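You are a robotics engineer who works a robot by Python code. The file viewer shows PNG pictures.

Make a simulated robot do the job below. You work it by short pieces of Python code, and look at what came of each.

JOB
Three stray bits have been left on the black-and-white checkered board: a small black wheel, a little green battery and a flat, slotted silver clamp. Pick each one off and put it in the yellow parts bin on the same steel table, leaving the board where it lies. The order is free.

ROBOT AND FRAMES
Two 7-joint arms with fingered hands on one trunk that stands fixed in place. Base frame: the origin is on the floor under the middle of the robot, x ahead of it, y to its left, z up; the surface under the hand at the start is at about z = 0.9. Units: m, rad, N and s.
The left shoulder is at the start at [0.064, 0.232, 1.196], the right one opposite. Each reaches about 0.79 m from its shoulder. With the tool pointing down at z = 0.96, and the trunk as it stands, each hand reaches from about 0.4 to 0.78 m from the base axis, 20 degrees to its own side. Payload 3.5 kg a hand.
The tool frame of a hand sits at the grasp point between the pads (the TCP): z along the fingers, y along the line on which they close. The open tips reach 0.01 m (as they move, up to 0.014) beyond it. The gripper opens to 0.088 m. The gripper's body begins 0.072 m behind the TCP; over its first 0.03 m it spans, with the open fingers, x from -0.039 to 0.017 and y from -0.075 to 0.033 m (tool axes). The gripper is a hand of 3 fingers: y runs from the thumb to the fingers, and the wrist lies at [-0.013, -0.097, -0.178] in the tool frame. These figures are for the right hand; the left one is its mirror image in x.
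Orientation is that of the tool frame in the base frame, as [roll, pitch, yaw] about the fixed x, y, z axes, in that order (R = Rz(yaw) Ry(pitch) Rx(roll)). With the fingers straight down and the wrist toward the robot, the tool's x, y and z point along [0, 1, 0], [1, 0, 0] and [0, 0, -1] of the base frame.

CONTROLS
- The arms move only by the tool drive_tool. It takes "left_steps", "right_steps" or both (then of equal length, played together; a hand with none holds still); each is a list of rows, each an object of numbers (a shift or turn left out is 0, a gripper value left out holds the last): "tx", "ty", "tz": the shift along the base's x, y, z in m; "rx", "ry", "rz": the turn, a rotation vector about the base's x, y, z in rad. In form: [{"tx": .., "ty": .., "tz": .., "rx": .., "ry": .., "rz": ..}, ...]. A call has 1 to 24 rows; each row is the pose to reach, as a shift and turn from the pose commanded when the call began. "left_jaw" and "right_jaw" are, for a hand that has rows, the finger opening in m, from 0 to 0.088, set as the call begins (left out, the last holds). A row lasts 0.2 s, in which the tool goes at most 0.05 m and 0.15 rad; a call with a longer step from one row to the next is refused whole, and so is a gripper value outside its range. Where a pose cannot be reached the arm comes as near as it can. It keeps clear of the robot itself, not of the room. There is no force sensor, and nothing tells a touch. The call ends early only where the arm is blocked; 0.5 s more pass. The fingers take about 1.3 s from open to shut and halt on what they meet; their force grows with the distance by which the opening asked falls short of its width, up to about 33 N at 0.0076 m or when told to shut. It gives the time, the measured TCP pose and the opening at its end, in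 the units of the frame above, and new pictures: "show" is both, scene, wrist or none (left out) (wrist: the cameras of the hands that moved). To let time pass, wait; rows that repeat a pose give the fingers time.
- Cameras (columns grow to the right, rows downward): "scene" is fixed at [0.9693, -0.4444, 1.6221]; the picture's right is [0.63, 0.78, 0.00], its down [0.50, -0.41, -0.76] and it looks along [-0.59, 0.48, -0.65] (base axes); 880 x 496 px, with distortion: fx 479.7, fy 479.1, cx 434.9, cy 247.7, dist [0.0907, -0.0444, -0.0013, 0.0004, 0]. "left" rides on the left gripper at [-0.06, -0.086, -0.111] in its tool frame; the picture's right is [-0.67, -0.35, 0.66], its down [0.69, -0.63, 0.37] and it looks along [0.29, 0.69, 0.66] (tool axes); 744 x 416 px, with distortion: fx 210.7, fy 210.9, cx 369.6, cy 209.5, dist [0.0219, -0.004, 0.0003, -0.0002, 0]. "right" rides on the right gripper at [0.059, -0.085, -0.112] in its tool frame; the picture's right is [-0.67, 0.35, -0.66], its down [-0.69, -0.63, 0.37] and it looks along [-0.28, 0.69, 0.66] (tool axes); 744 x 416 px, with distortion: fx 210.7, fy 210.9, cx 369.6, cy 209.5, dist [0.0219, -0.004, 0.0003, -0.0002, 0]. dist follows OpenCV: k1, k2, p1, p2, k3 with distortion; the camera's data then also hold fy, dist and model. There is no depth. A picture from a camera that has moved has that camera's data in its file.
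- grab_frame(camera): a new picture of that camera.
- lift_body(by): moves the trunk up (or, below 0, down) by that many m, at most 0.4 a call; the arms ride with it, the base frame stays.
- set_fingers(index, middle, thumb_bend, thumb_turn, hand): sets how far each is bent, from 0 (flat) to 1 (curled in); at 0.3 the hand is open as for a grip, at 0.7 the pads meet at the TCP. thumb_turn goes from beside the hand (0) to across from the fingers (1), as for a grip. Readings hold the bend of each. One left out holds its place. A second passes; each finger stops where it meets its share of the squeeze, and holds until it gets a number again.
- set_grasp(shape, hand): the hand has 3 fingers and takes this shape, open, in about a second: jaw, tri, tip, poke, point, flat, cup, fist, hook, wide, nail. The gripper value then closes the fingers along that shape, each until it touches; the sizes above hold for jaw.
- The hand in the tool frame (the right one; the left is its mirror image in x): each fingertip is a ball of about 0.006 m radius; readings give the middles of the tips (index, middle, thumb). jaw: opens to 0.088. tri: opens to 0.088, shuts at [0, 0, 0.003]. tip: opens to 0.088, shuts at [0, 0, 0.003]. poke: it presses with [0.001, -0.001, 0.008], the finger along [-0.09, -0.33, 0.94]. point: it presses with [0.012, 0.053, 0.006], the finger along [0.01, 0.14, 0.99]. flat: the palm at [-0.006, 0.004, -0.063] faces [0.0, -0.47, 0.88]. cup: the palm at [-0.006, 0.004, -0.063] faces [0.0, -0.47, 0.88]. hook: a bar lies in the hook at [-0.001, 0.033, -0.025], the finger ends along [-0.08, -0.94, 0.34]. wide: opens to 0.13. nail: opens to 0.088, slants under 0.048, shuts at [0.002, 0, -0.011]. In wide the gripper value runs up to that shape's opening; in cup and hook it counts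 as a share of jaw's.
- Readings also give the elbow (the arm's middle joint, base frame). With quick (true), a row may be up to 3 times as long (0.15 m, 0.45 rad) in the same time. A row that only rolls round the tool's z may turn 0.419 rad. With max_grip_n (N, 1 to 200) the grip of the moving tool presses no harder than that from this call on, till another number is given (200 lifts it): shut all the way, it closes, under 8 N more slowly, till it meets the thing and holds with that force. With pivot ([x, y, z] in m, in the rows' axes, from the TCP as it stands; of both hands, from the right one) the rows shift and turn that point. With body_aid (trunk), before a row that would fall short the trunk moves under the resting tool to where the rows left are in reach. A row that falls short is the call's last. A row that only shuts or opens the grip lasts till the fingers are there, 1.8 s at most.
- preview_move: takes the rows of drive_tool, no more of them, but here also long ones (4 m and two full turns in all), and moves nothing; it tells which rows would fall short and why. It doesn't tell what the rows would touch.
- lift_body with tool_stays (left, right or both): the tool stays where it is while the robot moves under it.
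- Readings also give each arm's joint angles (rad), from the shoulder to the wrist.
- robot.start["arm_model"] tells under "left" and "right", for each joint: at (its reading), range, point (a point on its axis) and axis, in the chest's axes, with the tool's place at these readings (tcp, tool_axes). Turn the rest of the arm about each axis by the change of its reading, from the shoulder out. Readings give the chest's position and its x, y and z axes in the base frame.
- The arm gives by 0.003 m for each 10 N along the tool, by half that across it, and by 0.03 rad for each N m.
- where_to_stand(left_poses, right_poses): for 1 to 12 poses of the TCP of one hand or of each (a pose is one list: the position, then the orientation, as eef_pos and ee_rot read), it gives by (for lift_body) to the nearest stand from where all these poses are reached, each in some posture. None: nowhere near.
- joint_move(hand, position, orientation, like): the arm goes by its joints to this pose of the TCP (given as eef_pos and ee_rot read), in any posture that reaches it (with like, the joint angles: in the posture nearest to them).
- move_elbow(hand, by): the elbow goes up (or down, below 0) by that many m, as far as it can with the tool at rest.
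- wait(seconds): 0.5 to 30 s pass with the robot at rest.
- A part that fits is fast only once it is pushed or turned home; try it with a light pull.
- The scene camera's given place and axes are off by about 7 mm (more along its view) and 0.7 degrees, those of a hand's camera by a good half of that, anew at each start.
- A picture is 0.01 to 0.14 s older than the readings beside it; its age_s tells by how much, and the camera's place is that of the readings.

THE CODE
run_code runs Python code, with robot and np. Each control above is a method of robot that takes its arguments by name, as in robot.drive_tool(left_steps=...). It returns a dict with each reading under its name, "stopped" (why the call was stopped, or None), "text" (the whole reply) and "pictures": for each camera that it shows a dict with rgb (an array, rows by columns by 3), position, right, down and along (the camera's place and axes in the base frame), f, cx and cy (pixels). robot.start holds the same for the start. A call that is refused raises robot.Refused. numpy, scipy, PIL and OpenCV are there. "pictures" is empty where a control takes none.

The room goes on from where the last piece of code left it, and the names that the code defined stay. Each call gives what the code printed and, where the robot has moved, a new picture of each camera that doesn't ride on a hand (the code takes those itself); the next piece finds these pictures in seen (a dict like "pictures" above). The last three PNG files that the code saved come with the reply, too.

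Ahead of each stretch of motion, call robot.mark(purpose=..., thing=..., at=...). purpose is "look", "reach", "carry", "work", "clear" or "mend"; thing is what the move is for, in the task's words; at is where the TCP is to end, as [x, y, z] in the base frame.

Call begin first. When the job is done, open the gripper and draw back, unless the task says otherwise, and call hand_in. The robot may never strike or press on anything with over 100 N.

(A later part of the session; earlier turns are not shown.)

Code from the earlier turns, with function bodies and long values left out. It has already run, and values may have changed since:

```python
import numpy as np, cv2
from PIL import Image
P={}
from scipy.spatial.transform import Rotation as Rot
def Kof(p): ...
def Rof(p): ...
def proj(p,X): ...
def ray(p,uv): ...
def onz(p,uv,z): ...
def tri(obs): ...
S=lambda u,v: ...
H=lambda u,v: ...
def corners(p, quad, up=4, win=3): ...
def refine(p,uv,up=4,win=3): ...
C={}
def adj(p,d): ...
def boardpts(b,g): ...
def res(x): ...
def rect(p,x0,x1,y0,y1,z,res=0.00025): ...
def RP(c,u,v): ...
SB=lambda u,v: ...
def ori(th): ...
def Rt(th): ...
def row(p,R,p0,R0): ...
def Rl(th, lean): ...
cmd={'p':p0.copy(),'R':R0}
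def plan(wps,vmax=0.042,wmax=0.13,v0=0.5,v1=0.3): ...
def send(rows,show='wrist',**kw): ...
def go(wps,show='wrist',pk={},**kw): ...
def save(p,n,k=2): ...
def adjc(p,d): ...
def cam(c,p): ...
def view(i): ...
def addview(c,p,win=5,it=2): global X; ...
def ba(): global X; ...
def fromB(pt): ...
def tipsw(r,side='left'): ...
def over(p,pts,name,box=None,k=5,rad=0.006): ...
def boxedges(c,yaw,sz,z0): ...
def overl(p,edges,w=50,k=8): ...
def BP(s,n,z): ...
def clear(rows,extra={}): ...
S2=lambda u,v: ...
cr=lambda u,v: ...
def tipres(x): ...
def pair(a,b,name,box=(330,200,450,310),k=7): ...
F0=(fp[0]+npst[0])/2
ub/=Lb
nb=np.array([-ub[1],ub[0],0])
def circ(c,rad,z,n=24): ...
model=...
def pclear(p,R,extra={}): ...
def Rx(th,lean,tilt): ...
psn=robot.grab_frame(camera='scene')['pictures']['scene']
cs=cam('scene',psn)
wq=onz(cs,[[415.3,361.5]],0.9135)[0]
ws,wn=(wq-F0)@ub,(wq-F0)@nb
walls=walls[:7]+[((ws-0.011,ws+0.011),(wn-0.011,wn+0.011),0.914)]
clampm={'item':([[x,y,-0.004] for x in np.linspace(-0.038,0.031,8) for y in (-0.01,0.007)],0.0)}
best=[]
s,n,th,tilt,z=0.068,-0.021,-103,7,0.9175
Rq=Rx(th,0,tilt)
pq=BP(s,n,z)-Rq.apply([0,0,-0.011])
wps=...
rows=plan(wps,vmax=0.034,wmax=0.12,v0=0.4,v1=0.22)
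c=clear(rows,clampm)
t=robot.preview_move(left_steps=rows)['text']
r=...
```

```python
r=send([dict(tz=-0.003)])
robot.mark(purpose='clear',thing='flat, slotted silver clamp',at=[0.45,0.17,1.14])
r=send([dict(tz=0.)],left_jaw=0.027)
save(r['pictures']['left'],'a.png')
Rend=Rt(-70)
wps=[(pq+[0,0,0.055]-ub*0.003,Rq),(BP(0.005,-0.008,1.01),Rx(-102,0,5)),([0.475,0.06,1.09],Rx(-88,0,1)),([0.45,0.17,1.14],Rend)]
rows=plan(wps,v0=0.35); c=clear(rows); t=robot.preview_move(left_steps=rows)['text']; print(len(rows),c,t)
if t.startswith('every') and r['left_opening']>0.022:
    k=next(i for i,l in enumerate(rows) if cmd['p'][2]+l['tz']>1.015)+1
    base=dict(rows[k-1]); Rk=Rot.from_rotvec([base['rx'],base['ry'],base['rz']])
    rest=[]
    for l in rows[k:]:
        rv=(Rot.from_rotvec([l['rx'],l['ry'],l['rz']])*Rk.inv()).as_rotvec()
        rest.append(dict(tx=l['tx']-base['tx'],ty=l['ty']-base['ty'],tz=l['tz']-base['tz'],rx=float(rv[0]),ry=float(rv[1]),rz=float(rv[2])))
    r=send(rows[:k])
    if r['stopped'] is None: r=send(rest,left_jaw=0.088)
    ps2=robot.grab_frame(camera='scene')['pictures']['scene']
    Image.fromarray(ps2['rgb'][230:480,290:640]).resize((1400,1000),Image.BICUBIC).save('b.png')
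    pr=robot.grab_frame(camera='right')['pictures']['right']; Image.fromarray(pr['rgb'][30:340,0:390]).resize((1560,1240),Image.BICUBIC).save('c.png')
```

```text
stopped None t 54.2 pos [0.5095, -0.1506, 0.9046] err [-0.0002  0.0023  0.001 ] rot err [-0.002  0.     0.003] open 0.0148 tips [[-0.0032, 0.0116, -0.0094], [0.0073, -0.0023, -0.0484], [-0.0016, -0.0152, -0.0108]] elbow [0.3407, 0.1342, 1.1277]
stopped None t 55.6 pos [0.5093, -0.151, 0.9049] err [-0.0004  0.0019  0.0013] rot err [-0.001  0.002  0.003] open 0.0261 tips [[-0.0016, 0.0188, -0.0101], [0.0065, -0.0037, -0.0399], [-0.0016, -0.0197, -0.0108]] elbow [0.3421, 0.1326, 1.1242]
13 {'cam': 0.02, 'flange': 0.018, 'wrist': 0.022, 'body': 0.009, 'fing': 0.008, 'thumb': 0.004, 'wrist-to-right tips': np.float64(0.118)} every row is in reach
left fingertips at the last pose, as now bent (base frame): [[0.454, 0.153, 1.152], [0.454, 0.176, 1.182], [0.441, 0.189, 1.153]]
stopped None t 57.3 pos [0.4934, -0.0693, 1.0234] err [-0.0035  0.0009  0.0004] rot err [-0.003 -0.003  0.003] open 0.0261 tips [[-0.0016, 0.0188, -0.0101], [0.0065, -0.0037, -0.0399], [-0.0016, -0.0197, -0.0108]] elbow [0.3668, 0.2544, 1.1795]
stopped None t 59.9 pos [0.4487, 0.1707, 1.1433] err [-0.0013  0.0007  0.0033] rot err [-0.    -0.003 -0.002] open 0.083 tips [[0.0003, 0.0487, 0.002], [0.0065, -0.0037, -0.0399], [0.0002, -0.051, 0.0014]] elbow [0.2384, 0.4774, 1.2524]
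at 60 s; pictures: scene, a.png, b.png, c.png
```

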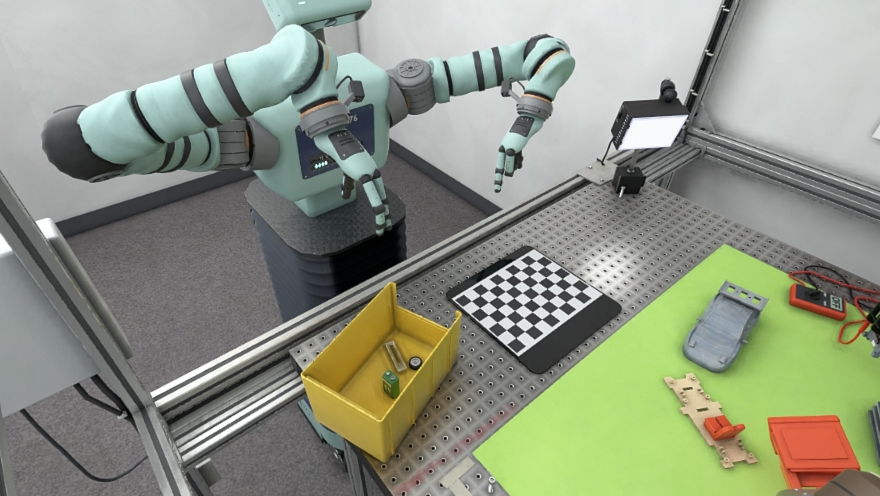

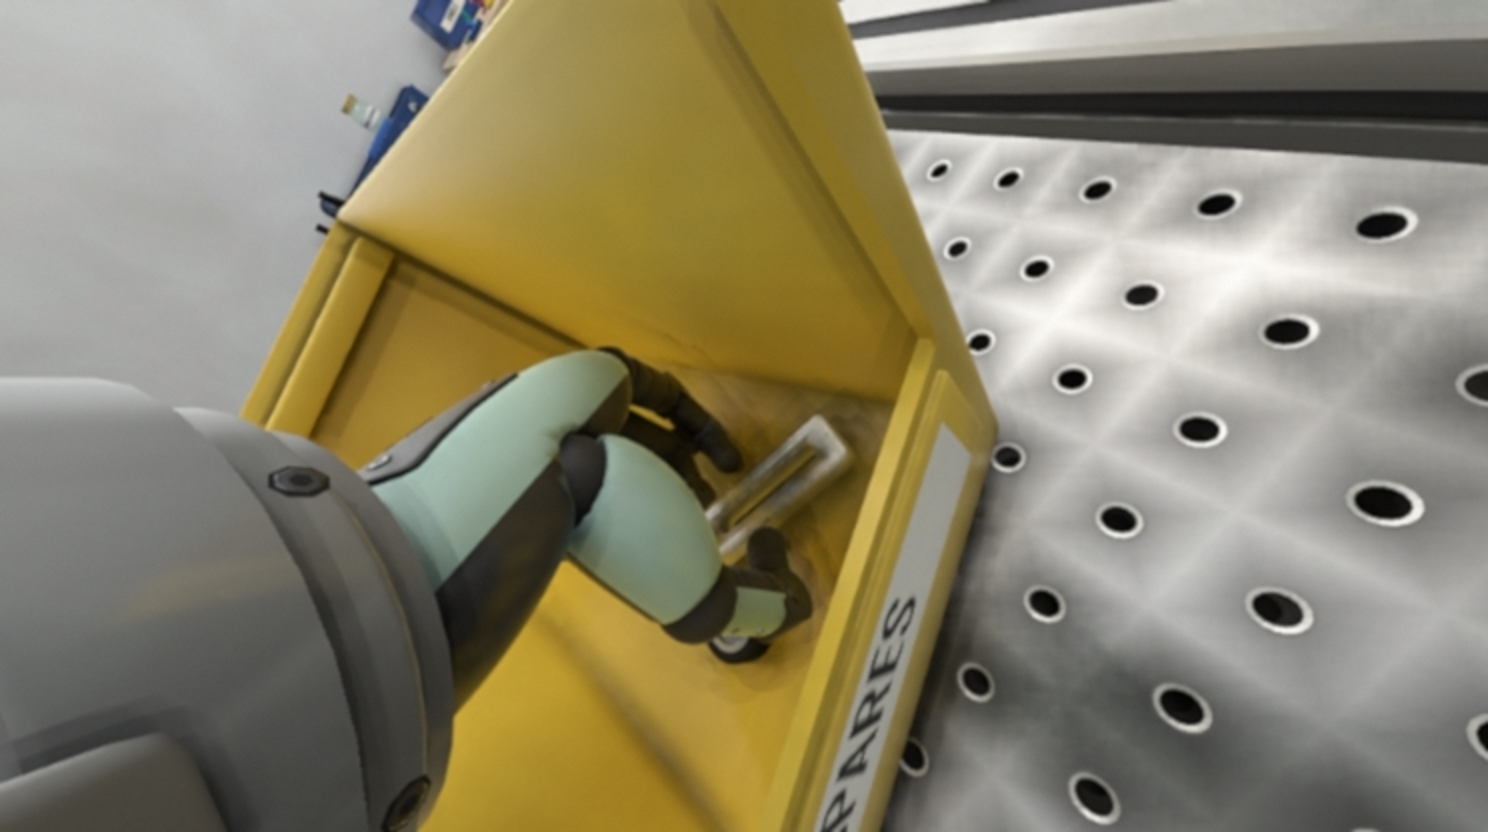

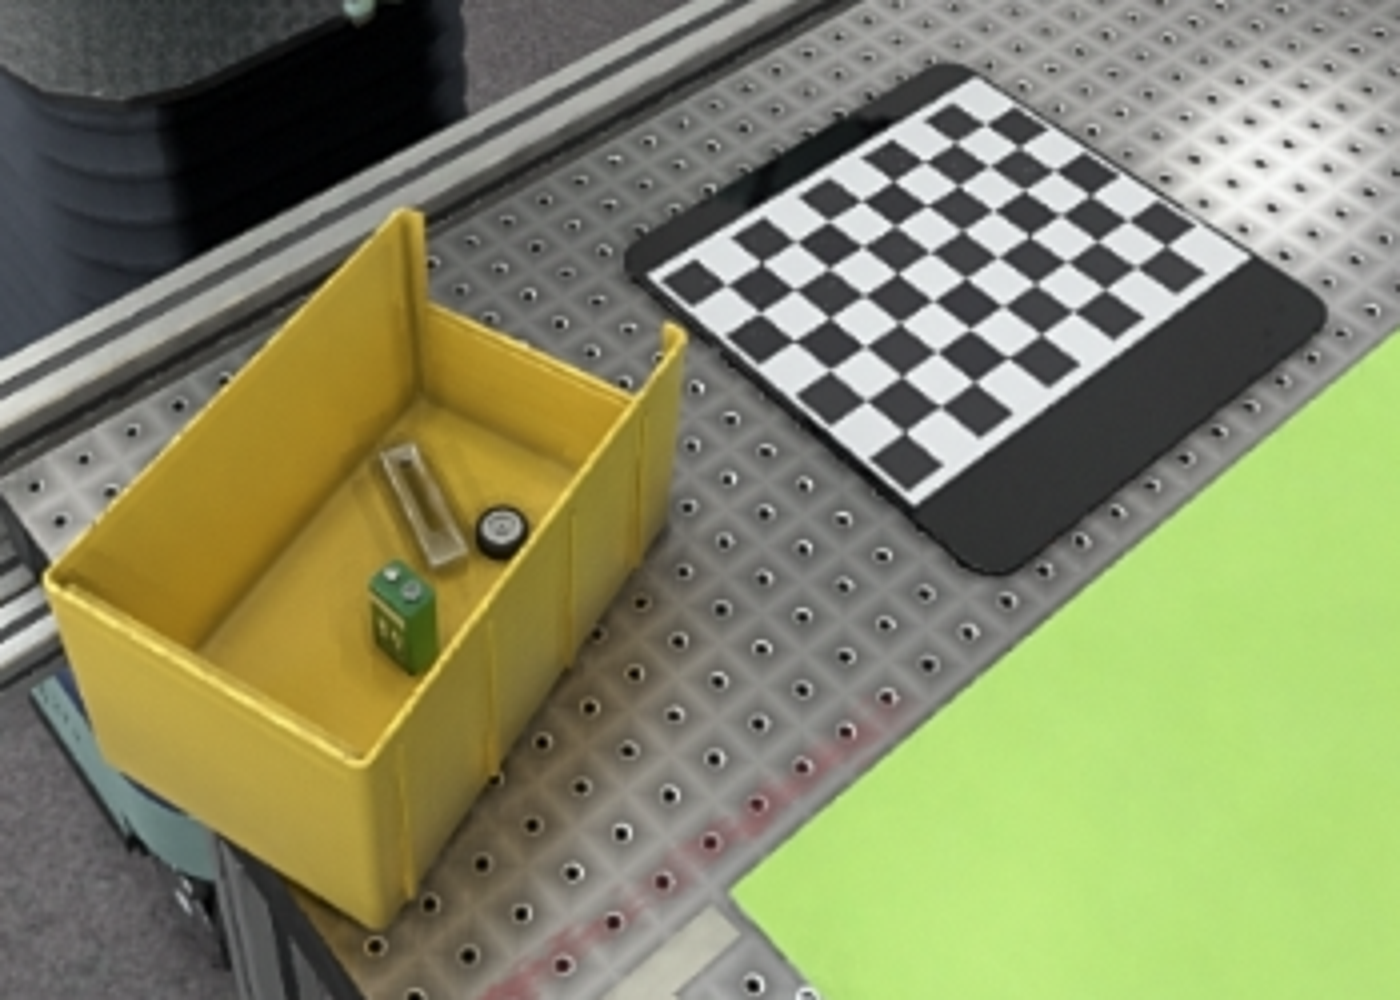

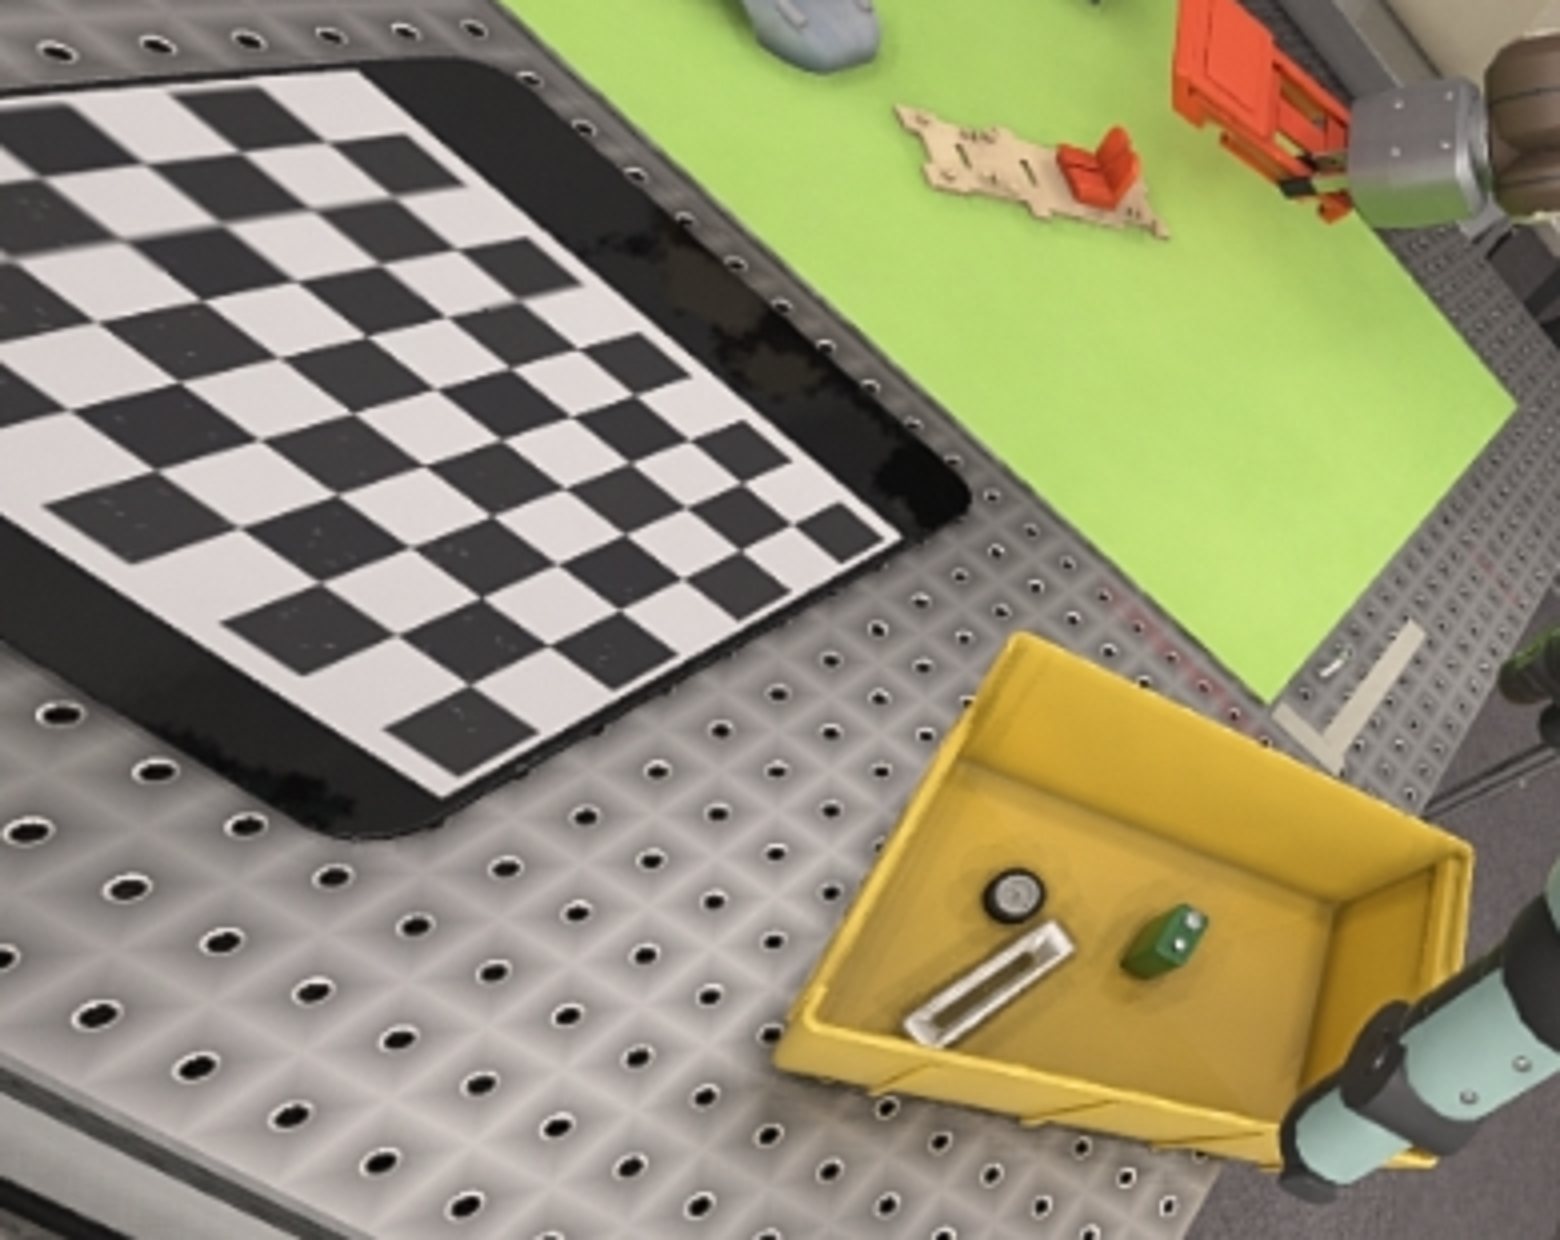

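```python
ok=~np.isnan(C['scene'][:,0]); u2=refine(ps2,C['scene'][ok]); print('board corner shift px',np.median(u2-C['scene'][ok],0),np.percentile(np.linalg.norm(u2-C['scene'][ok],axis=1),90))
a=P['scene']['rgb'].astype(float); b=ps2['rgb'].astype(float); b*=a.mean()/b.mean()
Image.fromarray(np.clip(np.abs(a-b)*3,0,255).astype(np.uint8)).resize((1760,992)).save('a.png')
```

```text
board corner shift px [-2.77709961e-03 -1.52587891e-05] 0.05408405788549339
at 60 s; pictures: a.png
```

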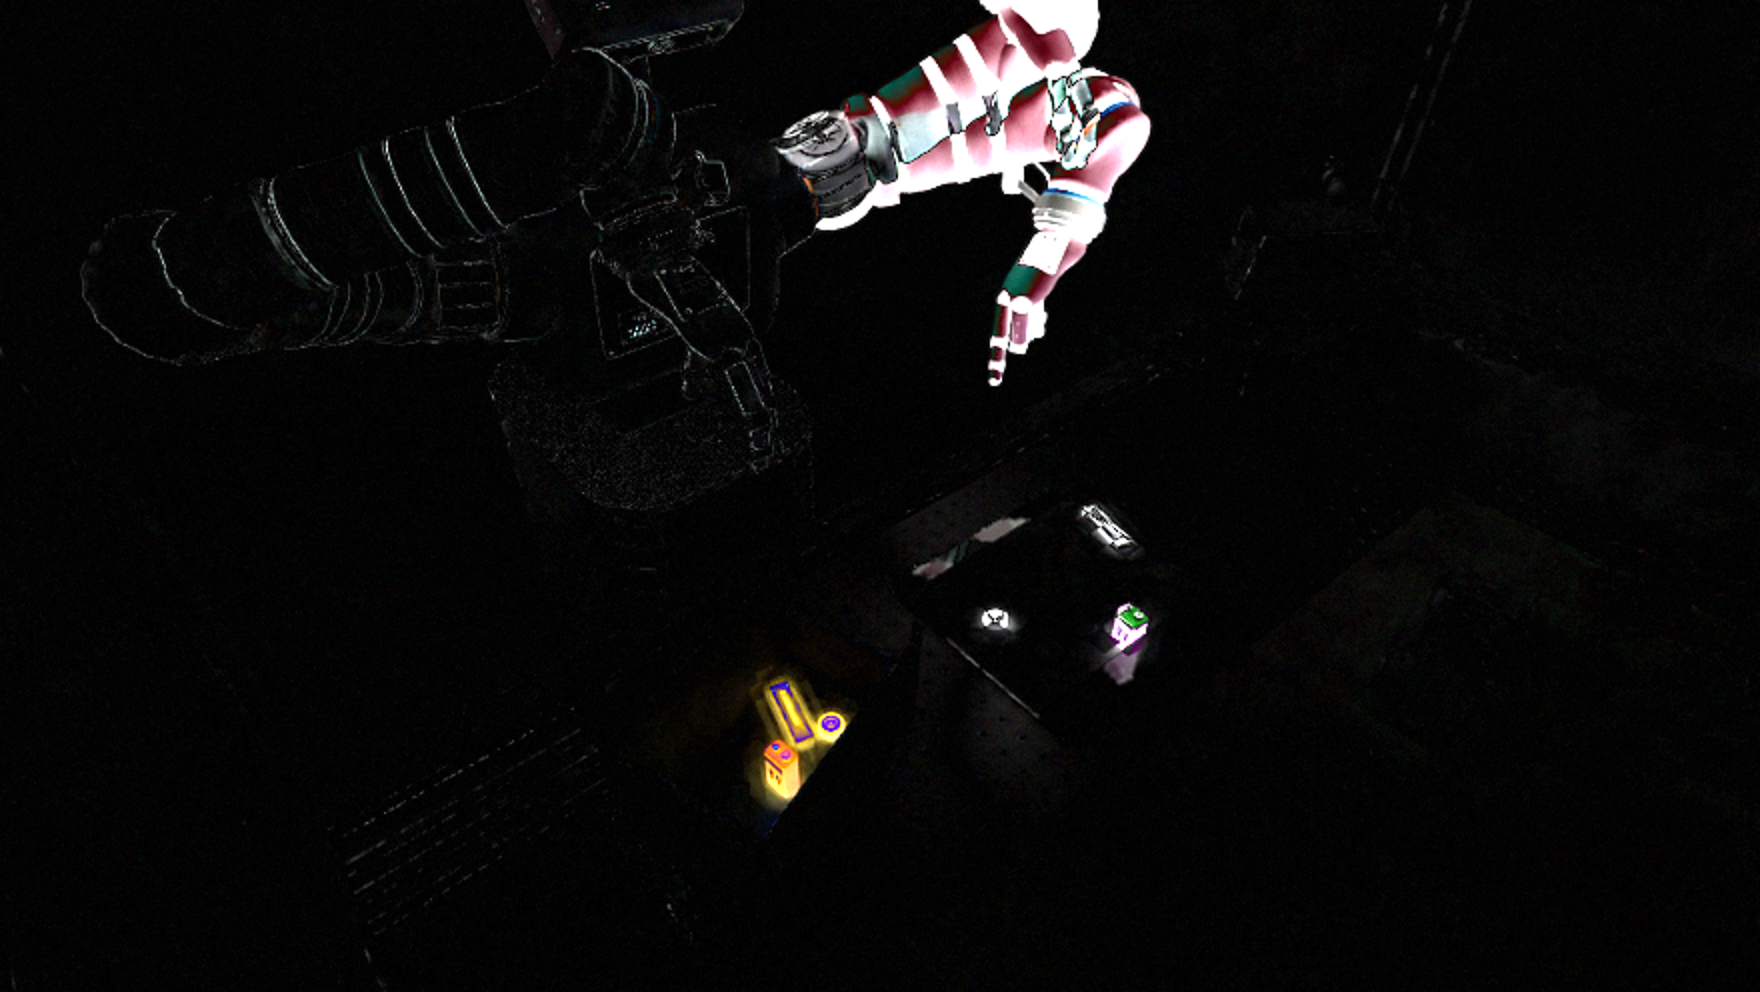

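Request:
hand_in()

```text
Handed in.
```

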